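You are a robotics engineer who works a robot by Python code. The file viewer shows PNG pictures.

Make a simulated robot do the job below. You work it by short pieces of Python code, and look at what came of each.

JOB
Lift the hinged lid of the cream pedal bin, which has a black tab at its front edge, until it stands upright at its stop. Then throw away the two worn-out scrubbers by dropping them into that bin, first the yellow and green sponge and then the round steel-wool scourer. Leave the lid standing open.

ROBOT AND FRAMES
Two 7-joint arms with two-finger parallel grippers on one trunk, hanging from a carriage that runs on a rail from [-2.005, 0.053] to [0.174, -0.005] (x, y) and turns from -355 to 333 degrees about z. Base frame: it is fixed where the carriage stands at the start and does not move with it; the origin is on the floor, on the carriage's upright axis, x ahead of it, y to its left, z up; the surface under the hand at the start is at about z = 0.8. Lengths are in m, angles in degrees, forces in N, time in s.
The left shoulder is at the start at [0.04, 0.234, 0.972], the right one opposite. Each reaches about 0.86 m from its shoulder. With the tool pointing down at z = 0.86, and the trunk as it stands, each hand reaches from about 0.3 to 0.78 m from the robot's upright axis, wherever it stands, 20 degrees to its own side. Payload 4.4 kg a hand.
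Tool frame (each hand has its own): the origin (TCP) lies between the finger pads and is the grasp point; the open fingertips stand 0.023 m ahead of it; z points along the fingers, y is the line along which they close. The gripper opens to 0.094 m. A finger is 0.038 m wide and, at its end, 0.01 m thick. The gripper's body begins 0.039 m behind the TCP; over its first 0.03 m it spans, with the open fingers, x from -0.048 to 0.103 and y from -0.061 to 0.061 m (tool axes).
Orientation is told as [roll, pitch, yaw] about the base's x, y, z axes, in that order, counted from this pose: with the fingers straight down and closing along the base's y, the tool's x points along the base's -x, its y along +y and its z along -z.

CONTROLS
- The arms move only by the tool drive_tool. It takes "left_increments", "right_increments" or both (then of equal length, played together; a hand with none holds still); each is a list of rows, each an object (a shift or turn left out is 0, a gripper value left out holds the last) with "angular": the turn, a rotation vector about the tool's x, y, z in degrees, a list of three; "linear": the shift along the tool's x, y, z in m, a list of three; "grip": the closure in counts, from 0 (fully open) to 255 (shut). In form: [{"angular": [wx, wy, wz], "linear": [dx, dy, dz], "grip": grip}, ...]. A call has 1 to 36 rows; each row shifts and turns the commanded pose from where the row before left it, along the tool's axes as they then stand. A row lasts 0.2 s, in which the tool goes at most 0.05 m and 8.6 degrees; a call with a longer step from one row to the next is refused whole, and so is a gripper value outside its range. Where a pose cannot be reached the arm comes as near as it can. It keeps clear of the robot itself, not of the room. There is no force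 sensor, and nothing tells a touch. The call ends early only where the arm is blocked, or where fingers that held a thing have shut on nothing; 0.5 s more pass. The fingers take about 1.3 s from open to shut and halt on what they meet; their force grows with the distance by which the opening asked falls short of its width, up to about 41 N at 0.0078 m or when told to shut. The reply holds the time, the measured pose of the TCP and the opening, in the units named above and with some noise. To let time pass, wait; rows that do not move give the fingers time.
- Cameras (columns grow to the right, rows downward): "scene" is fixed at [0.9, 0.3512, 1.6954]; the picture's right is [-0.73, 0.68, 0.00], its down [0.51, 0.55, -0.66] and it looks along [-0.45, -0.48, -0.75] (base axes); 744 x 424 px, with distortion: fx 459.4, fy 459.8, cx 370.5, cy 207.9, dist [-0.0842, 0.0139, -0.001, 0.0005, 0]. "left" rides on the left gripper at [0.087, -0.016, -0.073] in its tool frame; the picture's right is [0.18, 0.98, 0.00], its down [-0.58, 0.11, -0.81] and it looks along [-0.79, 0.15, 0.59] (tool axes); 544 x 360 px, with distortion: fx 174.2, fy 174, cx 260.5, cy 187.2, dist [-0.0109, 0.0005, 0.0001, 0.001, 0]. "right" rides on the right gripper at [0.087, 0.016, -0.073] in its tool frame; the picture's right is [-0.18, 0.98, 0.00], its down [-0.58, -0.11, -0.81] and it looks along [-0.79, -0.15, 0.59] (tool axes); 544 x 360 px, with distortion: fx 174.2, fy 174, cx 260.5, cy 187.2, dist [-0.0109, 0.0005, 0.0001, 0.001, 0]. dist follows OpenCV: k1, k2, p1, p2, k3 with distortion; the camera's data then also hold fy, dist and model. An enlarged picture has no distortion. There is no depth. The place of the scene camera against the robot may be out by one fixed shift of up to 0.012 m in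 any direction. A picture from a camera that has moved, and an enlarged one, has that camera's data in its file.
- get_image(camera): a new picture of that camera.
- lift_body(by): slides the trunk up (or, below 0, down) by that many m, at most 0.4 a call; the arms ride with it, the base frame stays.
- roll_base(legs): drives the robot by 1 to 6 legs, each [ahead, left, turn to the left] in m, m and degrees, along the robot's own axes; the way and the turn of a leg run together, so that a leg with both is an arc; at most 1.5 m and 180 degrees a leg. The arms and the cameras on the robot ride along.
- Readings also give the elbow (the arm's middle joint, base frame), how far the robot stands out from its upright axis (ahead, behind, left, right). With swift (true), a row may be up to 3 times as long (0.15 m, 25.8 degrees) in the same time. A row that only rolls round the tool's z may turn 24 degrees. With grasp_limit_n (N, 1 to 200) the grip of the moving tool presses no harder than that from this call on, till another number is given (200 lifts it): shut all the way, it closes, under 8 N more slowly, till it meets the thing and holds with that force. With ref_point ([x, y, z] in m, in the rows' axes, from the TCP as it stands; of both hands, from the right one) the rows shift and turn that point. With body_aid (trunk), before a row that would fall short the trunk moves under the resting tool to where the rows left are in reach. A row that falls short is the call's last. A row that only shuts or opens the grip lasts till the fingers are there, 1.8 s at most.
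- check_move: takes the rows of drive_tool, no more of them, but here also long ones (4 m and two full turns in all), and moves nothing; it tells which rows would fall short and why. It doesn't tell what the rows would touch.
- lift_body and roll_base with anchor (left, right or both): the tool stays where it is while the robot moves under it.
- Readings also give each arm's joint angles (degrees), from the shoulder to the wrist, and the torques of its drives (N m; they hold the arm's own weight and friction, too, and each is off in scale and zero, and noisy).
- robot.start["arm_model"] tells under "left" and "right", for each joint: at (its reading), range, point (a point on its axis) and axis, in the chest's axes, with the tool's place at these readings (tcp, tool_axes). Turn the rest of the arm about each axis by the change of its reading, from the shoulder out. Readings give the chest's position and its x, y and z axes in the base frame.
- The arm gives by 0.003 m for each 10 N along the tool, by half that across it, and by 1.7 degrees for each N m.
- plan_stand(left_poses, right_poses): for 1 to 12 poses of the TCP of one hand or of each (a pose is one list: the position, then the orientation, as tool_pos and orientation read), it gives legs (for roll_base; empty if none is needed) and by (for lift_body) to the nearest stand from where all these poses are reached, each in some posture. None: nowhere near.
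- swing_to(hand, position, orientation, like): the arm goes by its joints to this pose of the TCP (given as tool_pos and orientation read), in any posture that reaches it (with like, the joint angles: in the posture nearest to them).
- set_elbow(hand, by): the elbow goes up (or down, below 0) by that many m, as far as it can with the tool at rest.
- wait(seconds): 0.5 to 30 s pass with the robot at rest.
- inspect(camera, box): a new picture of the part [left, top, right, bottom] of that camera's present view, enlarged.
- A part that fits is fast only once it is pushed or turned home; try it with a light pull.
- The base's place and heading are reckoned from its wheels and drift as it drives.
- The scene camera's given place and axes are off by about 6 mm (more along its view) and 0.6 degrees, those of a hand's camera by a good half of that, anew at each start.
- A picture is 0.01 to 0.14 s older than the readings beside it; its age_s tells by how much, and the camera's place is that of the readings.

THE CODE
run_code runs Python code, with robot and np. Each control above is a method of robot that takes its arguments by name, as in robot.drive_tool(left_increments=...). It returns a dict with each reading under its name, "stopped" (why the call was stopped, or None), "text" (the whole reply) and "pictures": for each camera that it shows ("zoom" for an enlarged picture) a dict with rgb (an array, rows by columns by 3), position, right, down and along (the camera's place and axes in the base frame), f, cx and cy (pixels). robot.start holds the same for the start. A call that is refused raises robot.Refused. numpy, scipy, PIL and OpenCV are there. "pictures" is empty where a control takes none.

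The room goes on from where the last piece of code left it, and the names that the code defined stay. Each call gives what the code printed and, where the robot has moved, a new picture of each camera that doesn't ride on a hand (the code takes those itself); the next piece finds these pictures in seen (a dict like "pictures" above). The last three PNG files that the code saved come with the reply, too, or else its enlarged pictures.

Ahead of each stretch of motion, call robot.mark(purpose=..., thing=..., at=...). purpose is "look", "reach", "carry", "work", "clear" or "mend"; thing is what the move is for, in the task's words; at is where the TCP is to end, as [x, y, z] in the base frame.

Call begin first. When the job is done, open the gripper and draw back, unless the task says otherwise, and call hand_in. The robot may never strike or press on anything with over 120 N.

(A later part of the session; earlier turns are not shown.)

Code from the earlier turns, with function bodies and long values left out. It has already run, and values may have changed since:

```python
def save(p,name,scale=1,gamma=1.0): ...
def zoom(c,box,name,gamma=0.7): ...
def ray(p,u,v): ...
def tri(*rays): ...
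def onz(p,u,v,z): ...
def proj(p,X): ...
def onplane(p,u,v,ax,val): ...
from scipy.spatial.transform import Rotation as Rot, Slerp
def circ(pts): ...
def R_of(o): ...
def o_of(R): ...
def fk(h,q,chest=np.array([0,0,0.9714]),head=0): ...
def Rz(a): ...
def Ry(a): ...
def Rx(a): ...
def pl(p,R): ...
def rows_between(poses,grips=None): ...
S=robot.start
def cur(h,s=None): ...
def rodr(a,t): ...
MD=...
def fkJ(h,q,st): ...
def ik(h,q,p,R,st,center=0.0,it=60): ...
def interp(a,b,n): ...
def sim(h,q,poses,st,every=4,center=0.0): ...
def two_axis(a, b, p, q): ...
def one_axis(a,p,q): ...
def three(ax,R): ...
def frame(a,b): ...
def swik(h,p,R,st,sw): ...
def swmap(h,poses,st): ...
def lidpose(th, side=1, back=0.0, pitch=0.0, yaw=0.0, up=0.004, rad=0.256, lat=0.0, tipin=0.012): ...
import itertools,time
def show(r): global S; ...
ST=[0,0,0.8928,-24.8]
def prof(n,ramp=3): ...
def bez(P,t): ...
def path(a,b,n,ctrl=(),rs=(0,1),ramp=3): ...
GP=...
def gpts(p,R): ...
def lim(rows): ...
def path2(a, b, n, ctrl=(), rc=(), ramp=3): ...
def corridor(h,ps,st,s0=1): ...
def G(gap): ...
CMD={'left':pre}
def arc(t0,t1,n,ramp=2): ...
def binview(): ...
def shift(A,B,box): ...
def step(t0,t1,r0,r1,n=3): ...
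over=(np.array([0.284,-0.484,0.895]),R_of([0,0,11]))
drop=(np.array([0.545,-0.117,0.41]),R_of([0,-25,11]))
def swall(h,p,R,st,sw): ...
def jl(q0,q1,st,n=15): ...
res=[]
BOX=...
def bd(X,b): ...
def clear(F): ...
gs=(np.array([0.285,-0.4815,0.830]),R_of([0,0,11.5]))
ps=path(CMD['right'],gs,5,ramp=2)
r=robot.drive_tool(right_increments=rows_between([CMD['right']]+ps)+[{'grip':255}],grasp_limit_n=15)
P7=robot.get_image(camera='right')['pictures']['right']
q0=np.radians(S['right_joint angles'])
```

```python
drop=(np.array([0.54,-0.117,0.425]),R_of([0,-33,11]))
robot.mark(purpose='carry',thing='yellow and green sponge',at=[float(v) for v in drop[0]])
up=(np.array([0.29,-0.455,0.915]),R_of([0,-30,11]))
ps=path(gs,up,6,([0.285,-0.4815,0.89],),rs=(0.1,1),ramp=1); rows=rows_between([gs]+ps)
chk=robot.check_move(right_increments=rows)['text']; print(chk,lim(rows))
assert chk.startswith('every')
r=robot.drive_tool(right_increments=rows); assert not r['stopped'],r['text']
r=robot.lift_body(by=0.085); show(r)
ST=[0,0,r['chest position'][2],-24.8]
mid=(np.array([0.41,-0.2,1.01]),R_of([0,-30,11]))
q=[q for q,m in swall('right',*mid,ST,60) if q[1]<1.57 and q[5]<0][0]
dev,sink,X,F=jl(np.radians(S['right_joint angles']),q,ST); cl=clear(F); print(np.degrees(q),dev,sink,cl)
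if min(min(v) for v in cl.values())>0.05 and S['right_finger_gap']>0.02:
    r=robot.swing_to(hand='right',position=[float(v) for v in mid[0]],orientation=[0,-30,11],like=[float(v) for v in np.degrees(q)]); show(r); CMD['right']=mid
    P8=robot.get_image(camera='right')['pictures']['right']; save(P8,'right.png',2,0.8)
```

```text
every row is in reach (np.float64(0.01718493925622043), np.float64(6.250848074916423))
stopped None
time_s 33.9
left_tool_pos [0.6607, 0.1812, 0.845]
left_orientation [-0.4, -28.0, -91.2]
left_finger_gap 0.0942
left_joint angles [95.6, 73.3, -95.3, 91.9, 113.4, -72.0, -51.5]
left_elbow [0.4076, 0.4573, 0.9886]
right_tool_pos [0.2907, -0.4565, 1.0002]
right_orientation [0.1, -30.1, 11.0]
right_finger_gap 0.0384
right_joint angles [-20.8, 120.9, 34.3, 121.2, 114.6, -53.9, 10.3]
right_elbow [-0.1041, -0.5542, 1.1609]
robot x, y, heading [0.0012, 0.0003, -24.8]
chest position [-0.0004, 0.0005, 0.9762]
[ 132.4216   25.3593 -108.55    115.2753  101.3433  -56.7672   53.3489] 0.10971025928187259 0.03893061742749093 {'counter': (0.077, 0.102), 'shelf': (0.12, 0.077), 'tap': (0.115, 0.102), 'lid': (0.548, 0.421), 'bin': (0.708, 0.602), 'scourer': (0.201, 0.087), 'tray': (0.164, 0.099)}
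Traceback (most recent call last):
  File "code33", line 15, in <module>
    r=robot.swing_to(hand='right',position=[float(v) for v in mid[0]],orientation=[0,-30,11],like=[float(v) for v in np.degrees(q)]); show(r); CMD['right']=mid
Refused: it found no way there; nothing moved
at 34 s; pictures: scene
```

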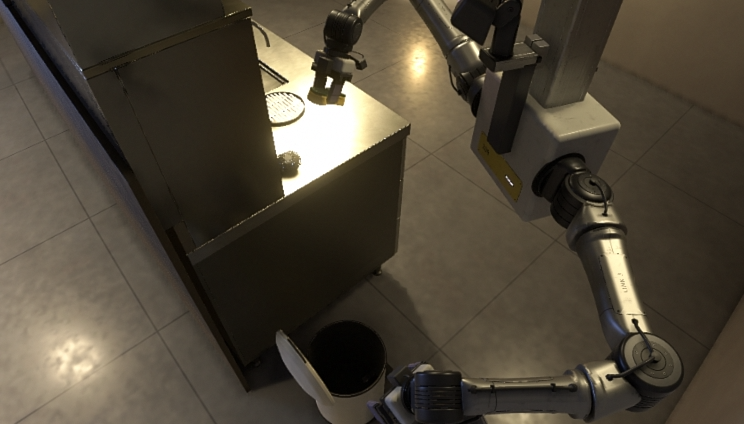

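```python
P8=robot.get_image(camera='right')['pictures']['right']; save(P8,'right.png',2,0.8)
CMD['right']=(up[0]+[0,0,0.085],up[1]); a=CMD['right']
q0=np.radians(S['right_joint angles'])
for f in F: print(f[0],o_of(f[1]).round(),f[2][3])
res=[]
for pe,pt,yw,sw in itertools.product(([0.41,-0.2,1.01],[0.33,-0.28,1.0],[0.33,-0.28,1.06],[0.3,-0.38,1.03],[0.41,-0.2,1.07]),(-20,-35,-50),(-15,11,35),(50,65,80,95)):
    for q,m in swall('right',np.array(pe),R_of([0,pt,yw]),ST,sw):
        if q[1]<1.57 and q[5]<0 and m>8:
            dev,sink,X,F_=jl(q0,q,ST)
            sl=Slerp([0,1],Rot.from_matrix([F_[0][1],F_[-1][1]]))
            ang=max(np.degrees((sl(t).inv()*Rot.from_matrix(f[1])).magnitude()) for t,f in zip(np.linspace(0,1,15),F_))
            res.append((round(float(dev),3),round(float(sink),3),round(ang),pe,pt,yw,sw,np.degrees(q).round().tolist()))
for r_ in sorted(res,key=lambda r:r[0]+2*r[1])[:20]: print(r_)
```

```text
[ 0.2911 -0.4565  0.9993] [  0. -30.  11.] [-0.1042 -0.554   1.161 ]
[ 0.2628 -0.5008  1.0063] [  5. -34.  -1.] [-0.1521 -0.5588  1.1333]
[ 0.2409 -0.5309  1.0025] [ 13. -37. -13.] [-0.1855 -0.5639  1.095 ]
[ 0.2308 -0.5467  0.991 ] [ 23. -39. -23.] [-0.2018 -0.5702  1.0509]
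[ 0.2352 -0.5482  0.9769] [ 33. -38. -31.] [-0.1999 -0.5777  1.0067]
[ 0.2533 -0.5358  0.9654] [ 42. -36. -36.] [-0.1808 -0.5859  0.968 ]
[ 0.2813 -0.5099  0.9604] [ 48. -34. -37.] [-0.1469 -0.5938  0.9397]
[ 0.3137 -0.472   0.9633] [ 52. -33. -34.] [-0.102  -0.5997  0.9256]
[ 0.3449 -0.4245  0.9728] [ 53. -32. -29.] [-0.0512 -0.602   0.928 ]
[ 0.3704 -0.3711  0.9855] [ 51. -32. -23.] [ 0.0005 -0.5989  0.9473]
[ 0.388  -0.3167  0.9975] [ 45. -33. -15.] [ 0.0479 -0.5888  0.9821]
[ 0.3983 -0.2671  1.0053] [ 37. -32.  -7.] [ 0.0866 -0.5705  1.0298]
[ 0.4035 -0.2282  1.0081] [ 26. -32.   1.] [ 0.1132 -0.5433  1.0862]
[ 0.4067 -0.2048  1.0079] [ 14. -31.   7.] [ 0.1257 -0.507   1.1465]
[ 0.4101 -0.2     1.01  ] [  0. -30.  11.] [ 0.1234 -0.4622  1.2057]
(0.095, 0.0, 36, [0.33, -0.28, 1.06], -50, 35, 65, [152.0, 49.0, -128.0, 128.0, 124.0, -30.0, 5.0])
(0.1, 0.0, 29, [0.33, -0.28, 1.06], -50, 35, 95, [112.0, 55.0, -79.0, 128.0, 102.0, -56.0, 21.0])
(0.101, 0.0, 32, [0.33, -0.28, 1.06], -50, 35, 80, [134.0, 54.0, -105.0, 128.0, 110.0, -43.0, 16.0])
(0.097, 0.002, 47, [0.41, -0.2, 1.07], -50, 35, 50, [147.0, 29.0, -125.0, 117.0, 125.0, -23.0, 12.0])
(0.101, 0.003, 36, [0.33, -0.28, 1.06], -50, 11, 65, [149.0, 47.0, -119.0, 133.0, 89.0, -43.0, 58.0])
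(0.095, 0.007, 43, [0.33, -0.28, 1.06], -35, 35, 50, [160.0, 37.0, -137.0, 122.0, 143.0, -39.0, -9.0])
(0.102, 0.004, 38, [0.33, -0.28, 1.06], -35, 35, 65, [148.0, 45.0, -121.0, 122.0, 127.0, -49.0, 5.0])
(0.098, 0.006, 43, [0.33, -0.28, 1.06], -35, 11, 50, [160.0, 36.0, -132.0, 126.0, 118.0, -43.0, 37.0])
(0.104, 0.004, 42, [0.41, -0.2, 1.07], -50, 35, 65, [135.0, 34.0, -109.0, 117.0, 107.0, -35.0, 25.0])
(0.107, 0.003, 35, [0.33, -0.28, 1.06], -35, 35, 80, [131.0, 49.0, -100.0, 122.0, 116.0, -60.0, 14.0])
(0.105, 0.005, 31, [0.33, -0.28, 1.06], -50, 11, 80, [131.0, 51.0, -97.0, 133.0, 85.0, -58.0, 57.0])
(0.104, 0.006, 39, [0.33, -0.28, 1.06], -35, 11, 65, [146.0, 43.0, -115.0, 126.0, 108.0, -55.0, 44.0])
(0.108, 0.006, 32, [0.33, -0.28, 1.06], -35, 35, 95, [113.0, 48.0, -77.0, 122.0, 108.0, -73.0, 20.0])
(0.104, 0.009, 49, [0.41, -0.2, 1.07], -35, 35, 50, [146.0, 25.0, -121.0, 110.0, 133.0, -42.0, 7.0])
(0.104, 0.01, 28, [0.33, -0.28, 1.06], -50, 11, 95, [110.0, 50.0, -74.0, 133.0, 82.0, -72.0, 55.0])
(0.109, 0.008, 35, [0.33, -0.28, 1.06], -35, 11, 80, [129.0, 46.0, -94.0, 126.0, 101.0, -69.0, 48.0])
(0.116, 0.005, 23, [0.3, -0.38, 1.03], -50, 35, 95, [120.0, 70.0, -95.0, 126.0, 114.0, -53.0, -3.0])
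(0.106, 0.01, 46, [0.41, -0.2, 1.07], -50, 11, 50, [146.0, 27.0, -118.0, 121.0, 87.0, -39.0, 68.0])
(0.103, 0.012, 44, [0.33, -0.28, 1.06], -35, -15, 50, [155.0, 34.0, -123.0, 127.0, 104.0, -58.0, 74.0])
(0.109, 0.009, 38, [0.41, -0.2, 1.07], -50, 35, 80, [120.0, 37.0, -91.0, 117.0, 97.0, -48.0, 29.0])
at 34 s; pictures: right.png
```

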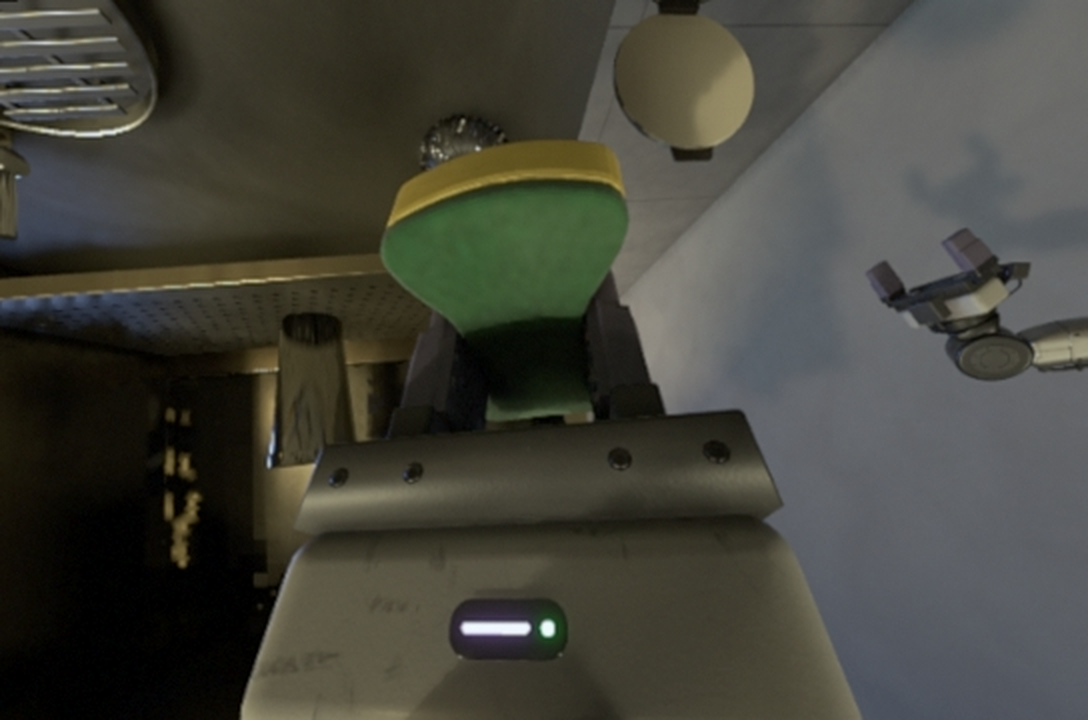

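```python
done=False
for pe,pt,yw,sw in [([0.35,-0.27,1.03],-40,25,90),([0.33,-0.28,1.05],-50,35,95),([0.31,-0.34,1.02],-50,25,100),([0.3,-0.38,1.03],-50,35,95)]:
    q=[q for q,m in swall('right',np.array(pe),R_of([0,pt,yw]),ST,sw) if q[1]<1.57 and q[5]<0][0]
    dev,sink,X,F=jl(q0,q,ST); cl=clear(F); c=min(min(v) for v in cl.values()); print(pe,np.degrees(q).round(),dev,sink,c)
    if c<0.04: continue
    try:
        r=robot.swing_to(hand='right',position=pe,orientation=[0,pt,yw],like=[float(v) for v in np.degrees(q)])
        show(r); CMD['right']=(np.array(pe),R_of([0,pt,yw])); done=True; break
    except robot.Refused as e: print('refused',e)
if done:
    P8=robot.get_image(camera='right')['pictures']['right']; save(P8,'right.png',2,0.8)
```

```text
[0.35, -0.27, 1.03] [113.  48. -83. 126.  95. -66.  35.] 0.10620962002991963 0.022491622279904755 0.104
refused it found no way there; nothing moved
[0.33, -0.28, 1.05] [111.  55. -79. 129. 100. -56.  22.] 0.09904695529075466 0.0027110738534210643 0.123
refused it found no way there; nothing moved
[0.31, -0.34, 1.02] [102.  65. -74. 133.  93. -59.  25.] 0.10352275529036775 0.014089677328860684 0.13
refused it found no way there; nothing moved
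[0.3, -0.38, 1.03] [120.  70. -95. 126. 114. -53.  -3.] 0.11562411759522825 0.005400498639907103 0.132
refused it found no way there; nothing moved
at 34 s; pictures: scene
```

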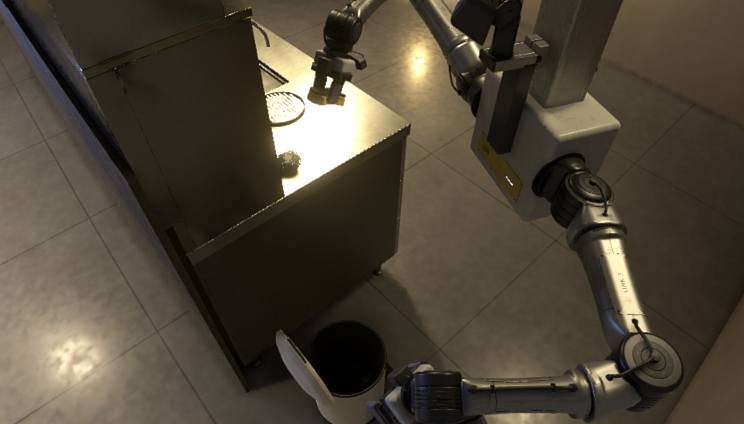

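```python
ST0=[0,0,0.892,-24.8]
def run(h,q,poses,st,sub=1):
    Q=[];E=[]
    for p,R in poses:
        q,e,pts=ik(h,q,p,R,st,0.0,15); Q.append(q);E.append(e)
    return np.array(Q),np.array(E)
qq=np.radians([3.7,121.8,17.3,101.5,126.1,-101.7,19.1]); a0=fkJ('right',qq,ST0)[:2]
Q,E=run('right',qq,path(a0,over,20,([0.27,-0.49,0.99],))+path(over,gs,5)+path(gs,up,12,([0.285,-0.4815,0.89],),rs=(0.1,1)),ST0)
print(np.degrees(Q[[19,24,-1]]).round(1))
print('real: [-28.1,133.6,32.8,108.6,125.5,-76.1,1.4] [-33.5,133.2,30.4,112.7,120.0,-67.9,4.3]',S['right_joint angles'])
a=CMD['right']; mid=(np.array([0.41,-0.2,0.95]),R_of([0,-33,11]))
res=[];t0=time.time()
for pv,ro,pt,yw in itertools.product(([0.29,-0.455,0.95],[0.24,-0.45,0.95],[0.24,-0.50,0.97],[0.30,-0.40,0.95],[0.2,-0.52,1.0]),(0,30,55),(-35,-60,-80),(-35,-10,15)):
    via=(np.array(pv),R_of([ro,pt,yw]))
    Q,E=run('right',q0,interp(a,via,8)+interp(via,mid,14),ST)
    if E.max()<0.002 and Q[-1,1]<1.5:
        ang=np.degrees(Rot.from_matrix(via[1]@a[1].T).magnitude())
        res.append((round(ang),pv,ro,pt,yw,np.degrees(Q[7]).round().tolist(),np.degrees(Q[-1]).round().tolist(),np.degrees(np.abs(np.diff(Q,axis=0)).max()).round()))
print(time.time()-t0,len(res))
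for r_ in sorted(res,key=lambda r:r[0])[:20]: print(r_)
```

```text
[[-28.  133.6  32.8 108.8 125.3 -75.9   1.4]
 [-33.4 133.1  30.3 113.  119.7 -67.8   4.3]
 [-20.7 120.7  34.5 121.6 114.4 -54.   10.7]]
real: [-28.1,133.6,32.8,108.6,125.5,-76.1,1.4] [-33.5,133.2,30.4,112.7,120.0,-67.9,4.3] [-20.8, 120.9, 34.3, 121.2, 114.6, -53.9, 10.3]
8.880444526672363 0
at 34 s; pictures: none, as the robot has not moved
```

```python
for pv,o in [([0.29,-0.455,0.95],[0,-80,0]),([0.24,-0.5,0.97],[0,-80,-10]),([0.2,-0.52,1.0],[0,-60,15]),([0.2,-0.52,1.0],[0,-30,11]),([0.12,-0.52,1.0],[0,-30,11]),([0.12,-0.52,0.9],[0,-30,11]),([0.18,-0.5,0.9],[0,-40,40]),([0.2,-0.6,0.92],[0,-50,30])]:
    Q,E=run('right',q0,interp(a,(np.array(pv),R_of(o)),12),ST); print(pv,o,np.degrees(Q[-1]).round(),E.max().round(3),fkJ('right',Q[-1],ST)[2][[3,5]].tolist())
# turning the carriage with the tool at rest
q=q0.copy()
for hd in np.arange(-24,12,1.0):
    q,e,pts=ik('right',q,*a,[0,0,ST[2],hd])
    if hd%4==0: print(hd,np.degrees(q).round(),pts[3],[np.degrees(x[0]).round().tolist()[:3] for s in (90,105) for x in swall('right',*a,[0,0,ST[2],hd],s) if x[0][5]<0])
```

```text
[0.29, -0.455, 0.95] [0, -80, 0] [-40.  96.  38. 141.  13. -30.  82.] 0.0 [[-0.16642099070703753, -0.5893353790195988, 1.0050857666917399], [0.13045837003294888, -0.454935858764061, 0.9781257949732383]]
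[0.24, -0.5, 0.97] [0, -80, -10] [ -9.  71.  25. 143.  44. -47.  42.] 0.0 [[-0.20158157740453062, -0.5593466368637444, 0.8624578733845366], [0.08289547199995762, -0.4722211644807388, 0.9981376458058511]]
[0.2, -0.52, 1.0] [0, -60, 15] [ -5.  74.  38. 128. 103. -66.  -5.] 0.0 [[-0.19908549587243057, -0.5680510587824275, 0.8878288866767317], [0.06447554847505768, -0.5562398608485302, 1.0810210451373865]]
[0.2, -0.52, 1.0] [0, -30, 11] [ -3.  98.  28. 123. 110. -76.   2.] 0.0 [[-0.18832834890221273, -0.5773720444139337, 1.0413542763356278], [0.12049568244881653, -0.5353822893358927, 1.140307815319849]]
[0.12, -0.52, 1.0] [0, -30, 11] [   7.   76.   38.  129.  106. -104.    5.] 0.0 [[-0.1856990145602816, -0.5777297946323954, 0.9079827553364406], [0.040487976094812944, -0.535381404973338, 1.1403041735476716]]
[0.12, -0.52, 0.9] [0, -30, 11] [  -7.   63.   42.  135.   93. -102.   -2.] 0.0 [[-0.20201710700245815, -0.5418177533223304, 0.8210455210726795], [0.040489911077220136, -0.5353810733424778, 1.0403078336656248]]
[0.18, -0.5, 0.9] [0, -40, 40] [-15.  79.  32. 126. 112. -76. -32.] 0.0 [[-0.20787613524313403, -0.5702949804213469, 0.9145808592369451], [0.10020940994810429, -0.5668716491466794, 1.0241200548369642]]
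[0.2, -0.6, 0.92] [0, -50, 30] [-16.  80.  32. 108. 118. -70. -42.] 0.0 [[-0.2059842718102566, -0.5727865222607751, 0.9248107352316198], [0.09251330069267193, -0.6619868267844256, 1.0241578742289092]]
-24.0 [-19. 120.  34. 122. 114. -55.  11.] [-0.1045 -0.5567  1.1569] [[134.0, 70.0, -111.0], [-46.0, 110.0, 69.0], [98.0, 70.0, -69.0]]
-20.0 [-12. 113.  30. 125. 111. -60.  14.] [-0.1    -0.5722  1.1293] [[149.0, 74.0, -127.0], [-31.0, 106.0, 53.0], [101.0, 76.0, -72.0]]
-16.0 [ -4. 106.  26. 127. 107. -68.  17.] [-0.0896 -0.5894  1.0881] [[-7.0, 104.0, 30.0], [111.0, 82.0, -81.0]]
-12.0 [  6.  95.  24. 129. 103. -80.  20.] [-0.0633 -0.6064  1.0242] [[19.0, 105.0, 3.0], [166.0, 87.0, -135.0], [-14.0, 93.0, 45.0]]
-8.0 [ 11.  82.  29. 131.  99. -97.  23.] [-0.0115 -0.6118  0.9462] [[39.0, 109.0, -17.0], [64.0, 97.0, -32.0]]
-4.0 [  11.   74.   38.  133.   98. -110.   24.] [ 0.0378 -0.6036  0.8966] [[52.0, 114.0, -30.0], [76.0, 104.0, -45.0]]
0.0 [   1.   71.   53.  134.   99. -115.   25.] [ 0.0613 -0.5965  0.8781] [[60.0, 120.0, -38.0], [81.0, 111.0, -49.0]]
4.0 [ -17.   70.   73.  135.  101. -115.   24.] [ 0.0607 -0.5934  0.8769] [[65.0, 127.0, -43.0], [83.0, 118.0, -51.0]]
8.0 [ -32.   67.   90.  136.  103. -115.   23.] [ 0.0591 -0.5883  0.8755] [[69.0, 134.0, -47.0], [84.0, 125.0, -52.0]]
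at 34 s; pictures: none, as the robot has not moved
```

```python
def bfk(h,Q,st):
    m=MD[h];N=len(Q);R=np.tile(Rz(st[3]),(N,1,1));t=np.tile(np.array(st[:3],float),(N,1));pts=[];axs=[]
    for i in range(7):
        p=m['pt'][i];ax=m['ax'][i];K=np.array([[0,-ax[2],ax[1]],[ax[2],0,-ax[0]],[-ax[1],ax[0],0]])
        w=R@p+t;pts.append(w);axs.append(R@ax);th=(Q[:,i]-m['at'][i])[:,None,None]
        R=R@(np.eye(3)+np.sin(th)*K+(1-np.cos(th))*(K@K));t=w-R@p
    P=R@m['tcp']+t;pts=np.stack(pts,1);axs=np.stack(axs,1)
    return P,R@m['T'],pts,np.concatenate([np.cross(axs,P[:,None]-pts),0.3*axs],2).transpose(0,2,1)
GP2=np.vstack([GP,[[x,y,0.035] for x in(-0.05,0.05) for y in(-0.03,0.03)]])
def sd(X,b):
    d=np.maximum(np.array(b[0])-X,X-np.array(b[1])); return (np.linalg.norm(np.maximum(d,0),axis=-1)+np.minimum(d.max(-1),0)).min(-1)
from math import comb
def bsim(q0,a,b,C,st,n=60,h='right'):
    N,k,_=C.shape; w=Rot.from_matrix(b[1]@a[1].T).as_rotvec()
    CP=np.concatenate([np.tile(np.r_[a[0],0,0,0],(N,1,1)),C,np.tile(np.r_[b[0],w],(N,1,1))],1)
    Q=np.tile(q0,(N,1));rg=MD[h]['rg'];o=dict(err=np.zeros(N),arm=np.ones(N),gr=np.ones(N),mg=np.ones(N)*9,L=np.zeros(N),A=np.zeros(N),J=np.zeros(N),Jm=np.zeros(N));Xp=CP[:,0];QQ=[]
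    ts=np.linspace(0,1,6)[None,:,None]
    for t in np.linspace(0,1,n+1)[1:]:
        B=np.array([comb(k+1,i)*t**i*(1-t)**(k+1-i) for i in range(k+2)]);X=np.einsum('i,nij->nj',B,CP)
        Rt=Rot.from_rotvec(X[:,3:]).as_matrix()@a[1];Qp=Q
        for _ in range(2):
            P,R,pts,J=bfk(h,Q,st);M=Rt@R.transpose(0,2,1)
            e=np.concatenate([X[:,:3]-P,0.15*np.stack([M[:,2,1]-M[:,1,2],M[:,0,2]-M[:,2,0],M[:,1,0]-M[:,0,1]],1)],1)
            dq=(J.transpose(0,2,1)@np.linalg.solve(J@J.transpose(0,2,1)+1e-4*np.eye(6),e[...,None]))[...,0]
            Q=Q+np.clip(dq,-0.3,0.3)
        o['err']=np.maximum(o['err'],np.linalg.norm(e,axis=1))
        A=np.concatenate([pts[:,1:2]+(pts[:,3:4]-pts[:,1:2])*ts,pts[:,3:4]+(pts[:,5:6]-pts[:,3:4])*ts],1);Gp=P[:,None]+GP2@R.transpose(0,2,1)
        for bx in BOX.values():
            o['arm']=np.minimum(o['arm'],sd(A,bx)-0.065);o['gr']=np.minimum(o['gr'],sd(Gp,bx)+(0.03 if bx is BOX['bin'] else 0))
        o['mg']=np.minimum(o['mg'],np.minimum(Q-rg[:,0],rg[:,1]-Q).min(1))
        o['L']+=np.linalg.norm((X-Xp)[:,:3],axis=1);o['A']+=np.linalg.norm((X-Xp)[:,3:],axis=1);o['J']+=np.linalg.norm(Q-Qp,axis=1);o['Jm']=np.maximum(o['Jm'],np.abs(Q-Qp).max(1));Xp=X;QQ.append(Q)
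    o['Q']=np.stack(QQ,1);return o
def cost(o): return o['L']+0.12*o['A']+0.03*o['J']+30*np.maximum(0,0.04-o['arm'])+30*np.maximum(0,0.045-o['gr'])+5*np.maximum(0,0.05-o['mg'])+20*np.maximum(0,o['err']-0.004)+2*np.maximum(0,o['Jm']-0.25)
rng=np.random.default_rng(0);t0=time.time()
mu=np.array([[0.15,-0.55,1.0,0,-0.8,0],[0.25,-0.40,0.98,0,-0.9,0],[0.35,-0.15,0.92,0,-0.6,0],[0.48,-0.11,0.65,0,-0.1,0]])
sg=np.tile([0.08,0.08,0.08,0.5,0.5,0.5],(4,1))
C=mu+sg*rng.standard_normal((1500,4,6));o=bsim(q0,a,drop,C,ST);c=cost(o)
ok=(o['Q'][:,-1,1]<1.5)&(o['Q'][:,-1,0]>0)
print(time.time()-t0,ok.sum())
for i in np.argsort(c)[:6]: print(ok[i],round(c[i],2),{k:round(float(v[i]),3) for k,v in o.items() if k!='Q'})
```

```text
2.9362735748291016 422
False 5.59 {'err': 0.003, 'arm': 0.054, 'gr': 0.054, 'mg': -0.852, 'L': 0.824, 'A': 1.03, 'J': 4.445, 'Jm': 0.158}
False 5.67 {'err': 0.002, 'arm': 0.049, 'gr': 0.054, 'mg': -0.86, 'L': 0.895, 'A': 0.874, 'J': 3.945, 'Jm': 0.111}
False 5.67 {'err': 0.002, 'arm': 0.054, 'gr': 0.054, 'mg': -0.85, 'L': 0.824, 'A': 1.694, 'J': 4.804, 'Jm': 0.119}
False 5.69 {'err': 0.002, 'arm': 0.054, 'gr': 0.054, 'mg': -0.848, 'L': 0.829, 'A': 1.553, 'J': 6.13, 'Jm': 0.141}
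False 5.7 {'err': 0.002, 'arm': 0.06, 'gr': 0.054, 'mg': -0.849, 'L': 0.897, 'A': 1.224, 'J': 5.342, 'Jm': 0.129}
False 5.71 {'err': 0.001, 'arm': 0.049, 'gr': 0.051, 'mg': -0.857, 'L': 0.839, 'A': 1.438, 'J': 5.219, 'Jm': 0.087}
at 34 s; pictures: none, as the robot has not moved
```

```python
def cost2(o): return cost(o)+50*(~((o['Q'][:,-1,1]<1.5)&(o['Q'][:,-1,0]>0)))
c=cost2(o);EL=C[np.argsort(c)[:80]];ec=np.sort(c)[:80]
def cem(EL,ec,q0,a,b,st,secs,N=700,cf=cost2):
    t0=time.time();it=0
    while time.time()-t0<secs:
        X=EL.reshape(len(EL),-1);cov=np.cov(X.T)*1.3+1e-6*np.eye(X.shape[1])
        C=rng.multivariate_normal(X[:25].mean(0),cov,N).reshape(N,*EL.shape[1:]);c=cf(bsim(q0,a,b,C,st))
        C=np.concatenate([C,EL[:10]]);c=np.r_[c,ec[:10]];i=np.argsort(c)[:80];EL,ec=C[i],c[i];it+=1
    o=bsim(q0,a,b,EL[:1],st);print(it,ec[0],{k:round(float(v[0]),3) for k,v in o.items() if k!='Q'})
    for q in o['Q'][0,2::3]:
        P,R,pts,_=fkJ('right',q,st);print(P,o_of(R).round(),np.degrees(q).round(),pts[3])
    return EL,ec
EL,ec=cem(EL,ec,q0,a,drop,ST,45)
```

```text
30 1.533405948020447 {'err': 0.004, 'arm': 0.04, 'gr': 0.054, 'mg': 0.15, 'L': 0.897, 'A': 3.322, 'J': 7.923, 'Jm': 0.196}
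[ 0.272  -0.4443  0.9868] [ 27. -51.  -9.] [-20. 101.  33. 130. 112. -38.  14.] [-0.1652 -0.5829  1.0515]
[ 0.2635 -0.4384  0.9801] [ 61. -57. -39.] [-22.  90.  31. 134. 114. -24.  11.] [-0.1921 -0.582   0.9786]
[ 0.2621 -0.434   0.9784] [ 85. -54. -60.] [-20.  85.  25. 135. 130. -12.  -3.] [-0.1999 -0.5781  0.9508]
[ 0.2665 -0.4286  0.9801] [ 96. -49. -68.] [ -4.  82.   8. 135. 142.  -8. -15.] [-0.1928 -0.5778  0.923 ]
[ 0.2751 -0.4201  0.9837] [ 99. -46. -69.] [  9.  80.  -5. 135. 143.  -7. -14.] [-0.1788 -0.581   0.913 ]
[ 0.2871 -0.4072  0.9875] [ 97. -45. -66.] [ 30.  81. -26. 135. 141.  -6.  -8.] [-0.1608 -0.5886  0.9264]
[ 0.3019 -0.3892  0.9901] [ 91. -45. -59.] [ 62.  80. -57. 134. 125.  -7.  10.] [-0.1368 -0.5968  0.9493]
[ 0.3191 -0.3655  0.9899] [ 83. -45. -50.] [ 80.  76. -74. 133. 106. -12.  33.] [-0.1038 -0.6028  0.9651]
[ 0.3384 -0.3368  0.9854] [ 72. -44. -39.] [ 87.  70. -77. 132.  96. -21.  44.] [-0.0603 -0.6053  0.9737]
[ 0.3597 -0.3035  0.9754] [ 60. -42. -28.] [ 91.  62. -79. 130.  91. -31.  51.] [-0.0077 -0.6013  0.9845]
[ 0.3828 -0.2668  0.9588] [ 48. -38. -19.] [ 94.  52. -82. 127.  88. -40.  56.] [ 0.0508 -0.5873  0.9985]
[ 0.4073 -0.2282  0.9345] [ 37. -34. -11.] [ 97.  42. -86. 122.  85. -48.  60.] [ 0.1111 -0.5611  1.0127]
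[ 0.433  -0.1895  0.9018] [ 27. -29.  -5.] [ 98.  32. -90. 117.  83. -54.  63.] [ 0.1685 -0.5227  1.0225]
[ 0.4591 -0.1527  0.8601] [ 17. -24.  -1.] [ 98.  21. -95. 109.  81. -60.  65.] [ 0.2189 -0.4748  1.023 ]
[ 0.4846 -0.1202  0.8091] [  9. -21.   0.] [  96.   11. -100.  100.   79.  -63.   67.] [ 0.2591 -0.4218  1.0107]
[ 0.5083 -0.0946  0.7488] [  2. -19.   1.] [  92.    2. -105.   90.   76.  -65.   68.] [ 0.2867 -0.3696  0.9845]
[ 0.5283 -0.0786  0.6795] [ -3. -19.   2.] [  87.   -6. -110.   80.   71.  -64.   67.] [ 0.3004 -0.3242  0.9451]
[ 0.5423 -0.075   0.6017] [ -6. -21.   3.] [  79.  -10. -116.   69.   64.  -58.   67.] [ 0.2998 -0.2916  0.8954]
[ 0.5474 -0.0868  0.5164] [ -5. -26.   6.] [  70.  -12. -121.   59.   55.  -47.   66.] [ 0.2845 -0.277   0.8385]
[ 0.54  -0.117  0.425] [ -0. -33.  11.] [  59.  -10. -125.   46.   44.  -26.   65.] [ 0.2519 -0.277   0.775 ]
at 34 s; pictures: none, as the robot has not moved
```

```python
EL1=EL.copy()
def cost3(o): return cost2(o)+0.08*o['A']+2*np.maximum(0,o['Q'][:,:,5].max(1)+0.35)
C=EL1[0]+0.5*sg*rng.standard_normal((1500,4,6));c=cost3(bsim(q0,a,drop,C,ST));i=np.argsort(c)[:80]
EL,ec=cem(C[i],c[i],q0,a,drop,ST,50,cf=cost3)
def bezposes(a,b,Cc,q0,st,n,vl=0.04,va=7.0,vj=12.0,ramp=2):
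    w=Rot.from_matrix(b[1]@a[1].T).as_rotvec();CP=[np.r_[a[0],0,0,0],*Cc,np.r_[b[0],w]]
    ts=np.linspace(0,1,201);X=np.array([bez(CP,t) for t in ts]);Q=np.vstack([q0,bsim(q0,a,b,Cc[None],st,200)['Q'][0]])
    d=np.diff(X,axis=0);m=((np.linalg.norm(d[:,:3],axis=1)/vl)**4+(np.degrees(np.linalg.norm(d[:,3:],axis=1))/va)**4+(np.degrees(np.abs(np.diff(Q,axis=0)).max(1))/vj)**4)**.25
    L=np.r_[0,np.cumsum(m)];print('nominal rows',L[-1])
    out=[]
    for s in prof(n,ramp):
        x=bez(CP,np.interp(s*L[-1],L,ts));out.append((x[:3],Rot.from_rotvec(x[3:]).as_matrix()@a[1]))
    return out
ps=bezposes(a,drop,EL[0],q0,ST,36);rows=rows_between([a]+ps);print(lim(rows),robot.check_move(right_increments=rows)['text'])
```

```text
38 1.7126644752701992 {'err': 0.002, 'arm': 0.04, 'gr': 0.047, 'mg': 0.054, 'L': 0.885, 'A': 3.018, 'J': 7.469, 'Jm': 0.149}
[ 0.2611 -0.4512  0.9906] [ 19. -51.   1.] [-18.  99.  34. 129. 114. -43.   6.] [-0.1722 -0.583   1.0405]
[ 0.2501 -0.4471  0.9853] [ 49. -62. -22.] [-20.  87.  33. 131. 123. -33.  -6.] [-0.1974 -0.5799  0.9653]
[ 0.252  -0.4413  0.9828] [ 77. -63. -45.] [-16.  84.  25. 131. 142. -25. -24.] [-0.2011 -0.5768  0.941 ]
[ 0.263  -0.4326  0.9817] [ 93. -59. -57.] [  2.  82.   3. 130. 160. -21. -40.] [-0.1879 -0.5805  0.9296]
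[ 0.2799 -0.4202  0.9807] [100. -55. -60.] [ 19.  78. -14. 129. 159. -21. -37.] [-0.1619 -0.5842  0.9028]
[ 0.3005 -0.4037  0.9785] [100. -52. -58.] [ 32.  74. -27. 128. 153. -21. -30.] [-0.1314 -0.5886  0.8901]
[ 0.3232 -0.3827  0.9739] [ 96. -50. -52.] [ 45.  70. -40. 126. 146. -20. -20.] [-0.0982 -0.5935  0.8902]
[ 0.3468 -0.3574  0.9658] [ 90. -48. -45.] [ 57.  67. -53. 125. 137. -21. -10.] [-0.0622 -0.5974  0.8995]
[ 0.3707 -0.3282  0.953 ] [ 82. -46. -36.] [ 69.  62. -65. 123. 127. -21.   2.] [-0.0229 -0.5983  0.9155]
[ 0.3947 -0.2957  0.9349] [ 72. -44. -28.] [ 78.  57. -76. 121. 116. -22.  14.] [ 0.0202 -0.594   0.9363]
[ 0.4184 -0.2608  0.9105] [ 62. -42. -19.] [ 86.  50. -86. 119. 105. -23.  26.] [ 0.0671 -0.582   0.9587]
[ 0.4418 -0.2248  0.8795] [ 52. -39. -12.] [ 91.  42. -94. 115.  95. -26.  38.] [ 0.1167 -0.5601  0.9771]
[ 0.4648 -0.1891  0.8417] [ 41. -35.  -6.] [ 92.  33. -99. 111.  85. -30.  48.] [ 0.1661 -0.5281  0.9855]
[ 0.4871 -0.1554  0.7969] [ 32. -32.  -2.] [  92.   23. -103.  105.   78.  -35.   55.] [ 0.2114 -0.4873  0.9828]
[ 0.5081 -0.1256  0.7456] [ 22. -29.   2.] [  90.   14. -107.   97.   73.  -40.   60.] [ 0.2492 -0.4401  0.9696]
[ 0.5268 -0.1018  0.6883] [ 14. -27.   4.] [  87.    5. -111.   88.   69.  -43.   63.] [ 0.2763 -0.3904  0.9458]
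[ 0.5419 -0.0864  0.626 ] [  7. -26.   5.] [  82.   -2. -115.   78.   64.  -45.   64.] [ 0.2904 -0.3433  0.9117]
[ 0.5511 -0.0819  0.5601] [  2. -26.   6.] [  75.   -8. -119.   66.   60.  -43.   64.] [ 0.2905 -0.3045  0.8695]
[ 0.5517 -0.0911  0.4924] [ -1. -29.   8.] [  68.  -11. -123.   56.   54.  -38.   64.] [ 0.2775 -0.2802  0.8231]
[ 0.54  -0.117  0.425] [ -0. -33.  11.] [  60.  -10. -126.   46.   44.  -26.   65.] [ 0.2527 -0.2764  0.7762]
nominal rows 34.88874855738306
(np.float64(0.03980134017348101), np.float64(7.046979729261056)) every row is in reach
at 34 s; pictures: scene
```

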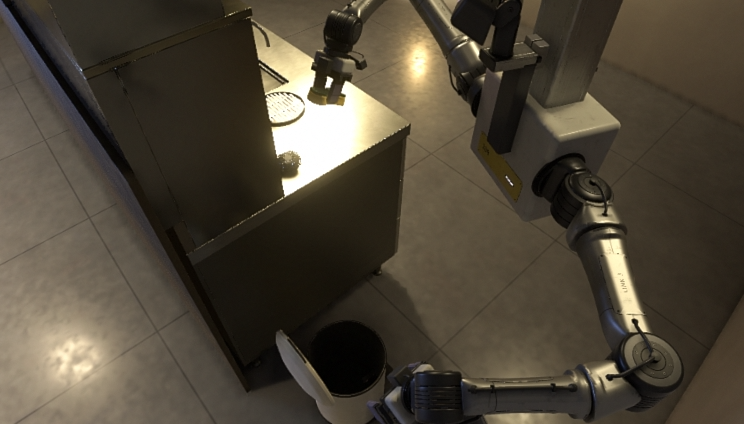

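```python
def simrows(q,a,ps,st,lam=1e-4,wr=0.3,sub=2,h='right'):
    F=[];Q=[];pr=a;rg=MD[h]['rg']
    for b in ps:
        for p,R in interp(pr,b,sub):
            for _ in range(12):
                P,Rc,pts,J=fkJ(h,q,st);e=np.r_[p-P,wr*Rot.from_matrix(R@Rc.T).as_rotvec()]
                if np.linalg.norm(e)<2e-4:break
                J=J*np.r_[1,1,1,wr,wr,wr][:,None];q=np.clip(q+J.T@np.linalg.solve(J@J.T+lam*np.eye(6),e),rg[:,0],rg[:,1])
            F.append((P,Rc,pts))
        Q.append(q);pr=b
    return np.array(Q),F
for lam,wr,sub in [(1e-4,0.3,2),(1e-3,0.3,2),(1e-2,1,1),(1e-5,1,1),(1e-4,0.3,6),(2.5e-3,0.5,4)]:
    for k in range(2):
        Q,F=simrows(q0+k*np.radians(0.7)*rng.standard_normal(7),a,ps,list(np.array(ST)+k*np.r_[0.003*rng.standard_normal(3),0]),lam,wr,sub)
        cl=clear(F);print(lam,wr,sub,k,np.degrees(Q[-1]).round(),'q5max %.0f'%np.degrees(Q[:,4].max()),cl['counter'],cl['shelf'],cl['lid'],cl['scourer'])
Q,F=simrows(q0,a,ps,ST)
for i in range(10,30,2):print(i,ps[i][0],np.degrees(Q[i]).round())
```

```text
0.0001 0.3 2 0 [  60.  -10. -125.   46.   44.  -26.   65.] q5max 160 (0.039, 0.047) (0.085, 0.063) (0.126, 0.078) (0.087, 0.093)
0.0001 0.3 2 1 [  60.   -9. -126.   47.   45.  -26.   65.] q5max 163 (0.042, 0.047) (0.085, 0.063) (0.126, 0.078) (0.091, 0.093)
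0.001 0.3 2 0 [  58.   -9. -120.   46.   42.  -28.   61.] q5max 156 (0.026, 0.047) (0.084, 0.063) (0.126, 0.078) (0.077, 0.093)
0.001 0.3 2 1 [  60.  -12. -130.   43.   48.  -24.   66.] q5max 164 (0.051, 0.047) (0.084, 0.063) (0.126, 0.078) (0.095, 0.093)
0.01 1 1 0 [  56.   -8. -115.   46.   40.  -29.   57.] q5max 151 (0.012, 0.047) (0.085, 0.063) (0.126, 0.078) (0.07, 0.093)
0.01 1 1 1 [  54.   -7. -112.   46.   39.  -30.   56.] q5max 147 (0.002, 0.047) (0.085, 0.063) (0.126, 0.078) (0.065, 0.093)
1e-05 1 1 0 [  63.  -13. -138.   46.   48.  -22.   75.] q5max 164 (0.054, 0.047) (0.085, 0.063) (0.126, 0.078) (0.095, 0.093)
1e-05 1 1 1 [  64.  -17. -146.   42.   54.  -18.   77.] q5max 164 (0.056, 0.047) (0.085, 0.063) (0.126, 0.078) (0.095, 0.093)
0.0001 0.3 6 0 [  57.   -8. -118.   46.   42.  -28.   60.] q5max 155 (0.021, 0.047) (0.085, 0.062) (0.126, 0.078) (0.074, 0.093)
0.0001 0.3 6 1 [  57.   -8. -119.   46.   42.  -28.   60.] q5max 156 (0.023, 0.047) (0.085, 0.062) (0.126, 0.078) (0.076, 0.093)
0.0025 0.5 4 0 [  56.   -8. -117.   46.   41.  -29.   59.] q5max 154 (0.017, 0.047) (0.084, 0.062) (0.126, 0.078) (0.072, 0.093)
0.0025 0.5 4 1 [  56.   -6. -113.   49.   38.  -31.   58.] q5max 149 (0.0, 0.047) (0.084, 0.062) (0.126, 0.078) (0.064, 0.093)
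10 [ 0.2615 -0.4337  0.9817] [ -0.  83.   5. 130. 159. -22. -39.]
12 [ 0.2891 -0.4131  0.9799] [ 25.  75. -20. 129. 156. -21. -33.]
14 [ 0.3288 -0.3769  0.9723] [ 48.  69. -43. 126. 144. -21. -18.]
16 [ 0.3675 -0.3323  0.9551] [ 67.  63. -63. 123. 128. -21.   1.]
18 [ 0.4023 -0.2847  0.9278] [ 81.  55. -80. 120. 113. -22.  18.]
20 [ 0.4338 -0.2373  0.891 ] [ 89.  45. -91. 117.  98. -25.  34.]
22 [ 0.4629 -0.1921  0.8451] [ 92.  33. -98. 111.  86. -30.  47.]
24 [ 0.4897 -0.1516  0.7911] [  92.   22. -103.  104.   77.  -36.   56.]
26 [ 0.514  -0.1178  0.7291] [  89.   11. -108.   95.   71.  -41.   61.]
28 [ 0.5345 -0.0933  0.6594] [  85.    1. -112.   83.   67.  -45.   64.]
at 34 s; pictures: none, as the robot has not moved
```

```python
def bsim(q0,a,b,C,st,n=50,h='right',fr=0.5):
    N,k,_=C.shape; w=Rot.from_matrix(b[1]@a[1].T).as_rotvec()
    CP=np.concatenate([np.tile(np.r_[a[0],0,0,0],(N,1,1)),C,np.tile(np.r_[b[0],w],(N,1,1))],1)
    Q=np.tile(q0,(N,1));rg=MD[h]['rg'];o=dict(err=np.zeros(N),arm=np.ones(N),gr=np.ones(N),mg=np.ones(N)*9,L=np.zeros(N),A=np.zeros(N),J=np.zeros(N),Jm=np.zeros(N));Xp=CP[:,0];QQ=[]
    ts=np.linspace(0,1,7)[None,:,None]
    sol=lambda J,e:np.clip((J.transpose(0,2,1)@np.linalg.solve(J@J.transpose(0,2,1)+1e-6*np.eye(6),e[...,None]))[...,0],-0.4,0.4)
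    for t in np.linspace(0,1,n+1)[1:]:
        B=np.array([comb(k+1,i)*t**i*(1-t)**(k+1-i) for i in range(k+2)]);X=np.einsum('i,nij->nj',B,CP)
        Rt=Rot.from_rotvec(X[:,3:]).as_matrix()@a[1];Qp=Q
        P,R,pts,J=bfk(h,Q,st);M=Rt@R.transpose(0,2,1)
        e=np.concatenate([X[:,:3]-P,0.15*np.stack([M[:,2,1]-M[:,1,2],M[:,0,2]-M[:,2,0],M[:,1,0]-M[:,0,1]],1)],1)
        Q=Q+sol(bfk(h,Q+fr*sol(J,e),st)[3],e)
        o['err']=np.maximum(o['err'],np.linalg.norm(P-Xp[:,:3],axis=1))
        A=np.concatenate([pts[:,1:2]+(pts[:,3:4]-pts[:,1:2])*ts,pts[:,3:4]+(pts[:,5:6]-pts[:,3:4])*ts],1);Gp=P[:,None]+GP2@R.transpose(0,2,1)
        for kx,bx in BOX.items():
            if kx in('counter','shelf'): o['arm']=np.minimum(o['arm'],sd(A,bx)-0.065)
            o['gr']=np.minimum(o['gr'],sd(Gp,bx)+(0.03 if kx=='bin' else 0))
        o['mg']=np.minimum(o['mg'],np.minimum(Q-rg[:,0],rg[:,1]-Q).min(1))
        o['L']+=np.linalg.norm((X-Xp)[:,:3],axis=1);o['A']+=np.linalg.norm((X-Xp)[:,3:],axis=1);o['J']+=np.linalg.norm(Q-Qp,axis=1);o['Jm']=np.maximum(o['Jm'],np.abs(Q-Qp).max(1));Xp=X;QQ.append(Q)
    o['Q']=np.stack(QQ,1);return o
q0=ik('right',np.radians(S['right_joint angles']),*a,ST)[0]
def cost4(o): return cost3(o)+20*np.maximum(0,0.06-o['arm'])+20*np.maximum(0,0.055-o['gr'])+3*np.maximum(0,0.15-o['mg'])
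EL2=EL.copy()
C=np.concatenate([EL2[0]+0.5*sg*rng.standard_normal((1000,4,6)),EL1[0]+0.6*sg*rng.standard_normal((1000,4,6))]);c=cost4(bsim(q0,a,drop,C,ST));i=np.argsort(c)[:80]
EL,ec=cem(C[i],c[i],q0,a,drop,ST,48,cf=cost4)
ps=bezposes(a,drop,EL[0],q0,ST,36);rows=rows_between([a]+ps);print(lim(rows),robot.check_move(right_increments=rows)['text'])
for lam,wr,sub in [(1e-4,0.3,2),(1e-2,1,1),(1e-5,1,1),(1e-4,0.3,6),(2.5e-3,0.5,4)]:
    Q,F=simrows(q0+np.radians(0.5)*rng.standard_normal(7),a,ps,ST,lam,wr,sub)
    cl=clear(F);print(lam,wr,sub,np.degrees(Q[-1]).round(),'q5max %.0f'%np.degrees(Q[:,4].max()),cl['counter'],cl['shelf'],cl['lid'],cl['scourer'])
```

```text
58 1.8469499556690672 {'err': 0.0, 'arm': 0.06, 'gr': 0.056, 'mg': 0.147, 'L': 0.935, 'A': 3.362, 'J': 7.587, 'Jm': 0.185}
[ 0.2592 -0.4486  0.9961] [ 23. -57.  -0.] [-19.  96.  35. 130. 115. -40.   2.] [-0.1798 -0.5837  1.0197]
[ 0.2496 -0.4401  0.9961] [ 60. -69. -30.] [-19.  85.  31. 132. 131. -28. -18.] [-0.2007 -0.5779  0.9527]
[ 0.2549 -0.4281  0.9995] [ 95. -69. -59.] [ -3.  82.  12. 132. 154. -22. -41.] [-0.1924 -0.5787  0.9283]
[ 0.2702 -0.4125  1.0046] [108. -66. -68.] [ 17.  76.  -8. 131. 155. -21. -41.] [-0.1631 -0.5828  0.8976]
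[ 0.2923 -0.3912  1.0093] [107. -62. -64.] [ 34.  73. -24. 130. 149. -20. -33.] [-0.1264 -0.5895  0.8899]
[ 0.3184 -0.3642  1.0107] [100. -59. -54.] [ 51.  69. -40. 129. 140. -20. -19.] [-0.0855 -0.5966  0.8995]
[ 0.3466 -0.3314  1.0056] [ 89. -55. -42.] [ 67.  65. -56. 127. 129. -21.  -3.] [-0.0404 -0.6003  0.9192]
[ 0.3757 -0.2935  0.9911] [ 78. -49. -31.] [ 79.  58. -69. 124. 118. -23.  13.] [ 0.0093 -0.597   0.9432]
[ 0.4049 -0.2514  0.9648] [ 67. -43. -21.] [ 87.  50. -80. 121. 109. -26.  27.] [ 0.0635 -0.5836  0.9664]
[ 0.4337 -0.207   0.9249] [ 56. -36. -13.] [ 91.  41. -88. 116. 101. -29.  39.] [ 0.1211 -0.5576  0.9839]
[ 0.4615 -0.1626  0.8706] [ 46. -29.  -8.] [ 93.  30. -95. 110.  95. -34.  48.] [ 0.179  -0.5175  0.9914]
[ 0.4876 -0.1215  0.8025] [ 35. -23.  -3.] [  92.   18. -101.  101.   90.  -38.   54.] [ 0.2319 -0.4635  0.9854]
[ 0.511  -0.0876  0.7229] [ 24. -19.  -1.] [  89.    7. -108.   90.   85.  -43.   57.] [ 0.273  -0.3994  0.9627]
[ 0.5301 -0.0661  0.6359] [ 13. -17.   2.] [  84.   -4. -114.   76.   81.  -45.   58.] [ 0.2952 -0.3334  0.9227]
[ 0.5427 -0.0628  0.548 ] [  4. -19.   4.] [  75.  -12. -121.   61.   74.  -43.   57.] [ 0.2951 -0.2789  0.8698]
[ 0.5455 -0.0846  0.4681] [ -0. -26.   8.] [  66.  -15. -128.   49.   63.  -35.   60.] [ 0.2769 -0.2561  0.8158]
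nominal rows 37.359360321875315
(np.float64(0.041863395293352555), np.float64(7.555918014476314)) every row is in reach
0.0001 0.3 2 [  65.  -16. -145.   46.   49.  -19.   82.] q5max 161 (0.067, 0.064) (0.089, 0.076) (0.118, 0.081) (0.128, 0.127)
0.01 1 1 [  61.  -11. -129.   46.   46.  -25.   68.] q5max 153 (0.047, 0.064) (0.089, 0.076) (0.118, 0.081) (0.093, 0.127)
1e-05 1 1 [  66.  -16. -146.   46.   49.  -19.   83.] q5max 164 (0.069, 0.064) (0.089, 0.076) (0.118, 0.081) (0.136, 0.127)
0.0001 0.3 6 [  63.  -12. -135.   46.   47.  -23.   73.] q5max 158 (0.053, 0.064) (0.089, 0.076) (0.118, 0.081) (0.107, 0.127)
0.0025 0.5 4 [  61.  -11. -130.   46.   46.  -24.   69.] q5max 154 (0.048, 0.064) (0.089, 0.076) (0.118, 0.081) (0.096, 0.127)
at 34 s; pictures: scene
```

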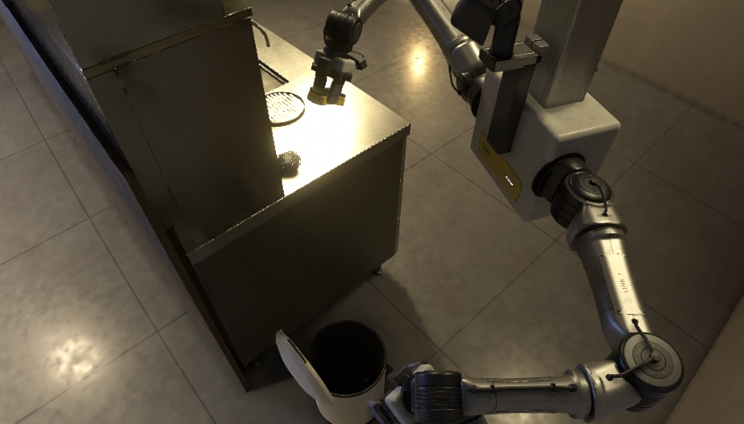

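```python
robot.mark(purpose='carry',thing='yellow and green sponge',at=[float(v) for v in drop[0]])
K=24
r=robot.drive_tool(right_increments=rows[:K]); show(r); CMD['right']=ps[K-1]; print(ps[K-1][0])
if not r['stopped']:
    Q,F=simrows(np.radians(S['right_joint angles']),ps[K-1],ps[K:],ST,sub=4); cl=clear(F); print(np.degrees(Q[-1]).round(),cl)
    chk=robot.check_move(right_increments=rows[K:])['text'];print(chk)
    if chk.startswith('every') and cl['counter'][0]>0.03 and S['right_finger_gap']>0.02:
        r=robot.drive_tool(right_increments=rows[K:]); show(r); CMD['right']=drop
P9=robot.get_image(camera='right')['pictures']['right']; save(P9,'right.png',2,0.7)
zoom('scene',[260,270,440,424],'sg4',0.5)
```

```text
stopped None
time_s 39.2
left_tool_pos [0.6608, 0.1799, 0.8477]
left_orientation [-0.4, -28.0, -91.3]
left_finger_gap 0.0942
left_joint angles [95.9, 73.3, -95.2, 91.9, 113.4, -72.3, -51.4]
left_elbow [0.4048, 0.4569, 0.9862]
right_tool_pos [0.4788, -0.1408, 0.8346]
right_orientation [40.1, -25.5, -5.4]
right_finger_gap 0.0369
right_joint angles [86.3, 24.3, -90.1, 104.9, 87.9, -43.1, 51.2]
right_elbow [0.208, -0.4908, 0.9516]
robot x, y, heading [0.0012, 0.0003, -24.8]
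chest position [0.0011, 0.0004, 0.9751]
[ 0.4761 -0.1395  0.8351]
[  58.   -9. -122.   46.   43.  -27.   63.] {'counter': (0.037, 0.142), 'shelf': (0.098, 0.088), 'tap': (0.19, 0.437), 'lid': (0.118, 0.081), 'bin': (0.151, 0.05), 'scourer': (0.08, 0.163), 'tray': (0.119, 0.325)}
every row is in reach
stopped None
time_s 42.1
left_tool_pos [0.6608, 0.1796, 0.8475]
left_orientation [-0.4, -28.0, -91.3]
left_finger_gap 0.0942
left_joint angles [95.7, 73.3, -95.3, 92.0, 113.4, -72.0, -51.5]
left_elbow [0.405, 0.458, 0.9876]
right_tool_pos [0.5408, -0.1184, 0.426]
right_orientation [-0.1, -33.1, 11.3]
right_finger_gap 0.0368
right_joint angles [57.0, -8.1, -118.1, 46.1, 41.8, -28.0, 59.3]
right_elbow [0.2425, -0.2793, 0.7617]
robot x, y, heading [0.0012, 0.0003, -24.8]
chest position [-0.0002, -0.0002, 0.9773]
sg4 (423, 744, 3) {'position': array([0.9   , 0.3512, 1.6954]), 'right': array([-0.7288,  0.6847,  0.    ]), 'down': array([ 0.5122,  0.5452, -0.6636]), 'along': array([-0.4544, -0.4836, -0.7481]), 'f': 1220.3, 'cx': 428.2, 'cy': -165.3, 'age_s': 0.032}
at 42 s; pictures: scene, right.png, sg4.png
```

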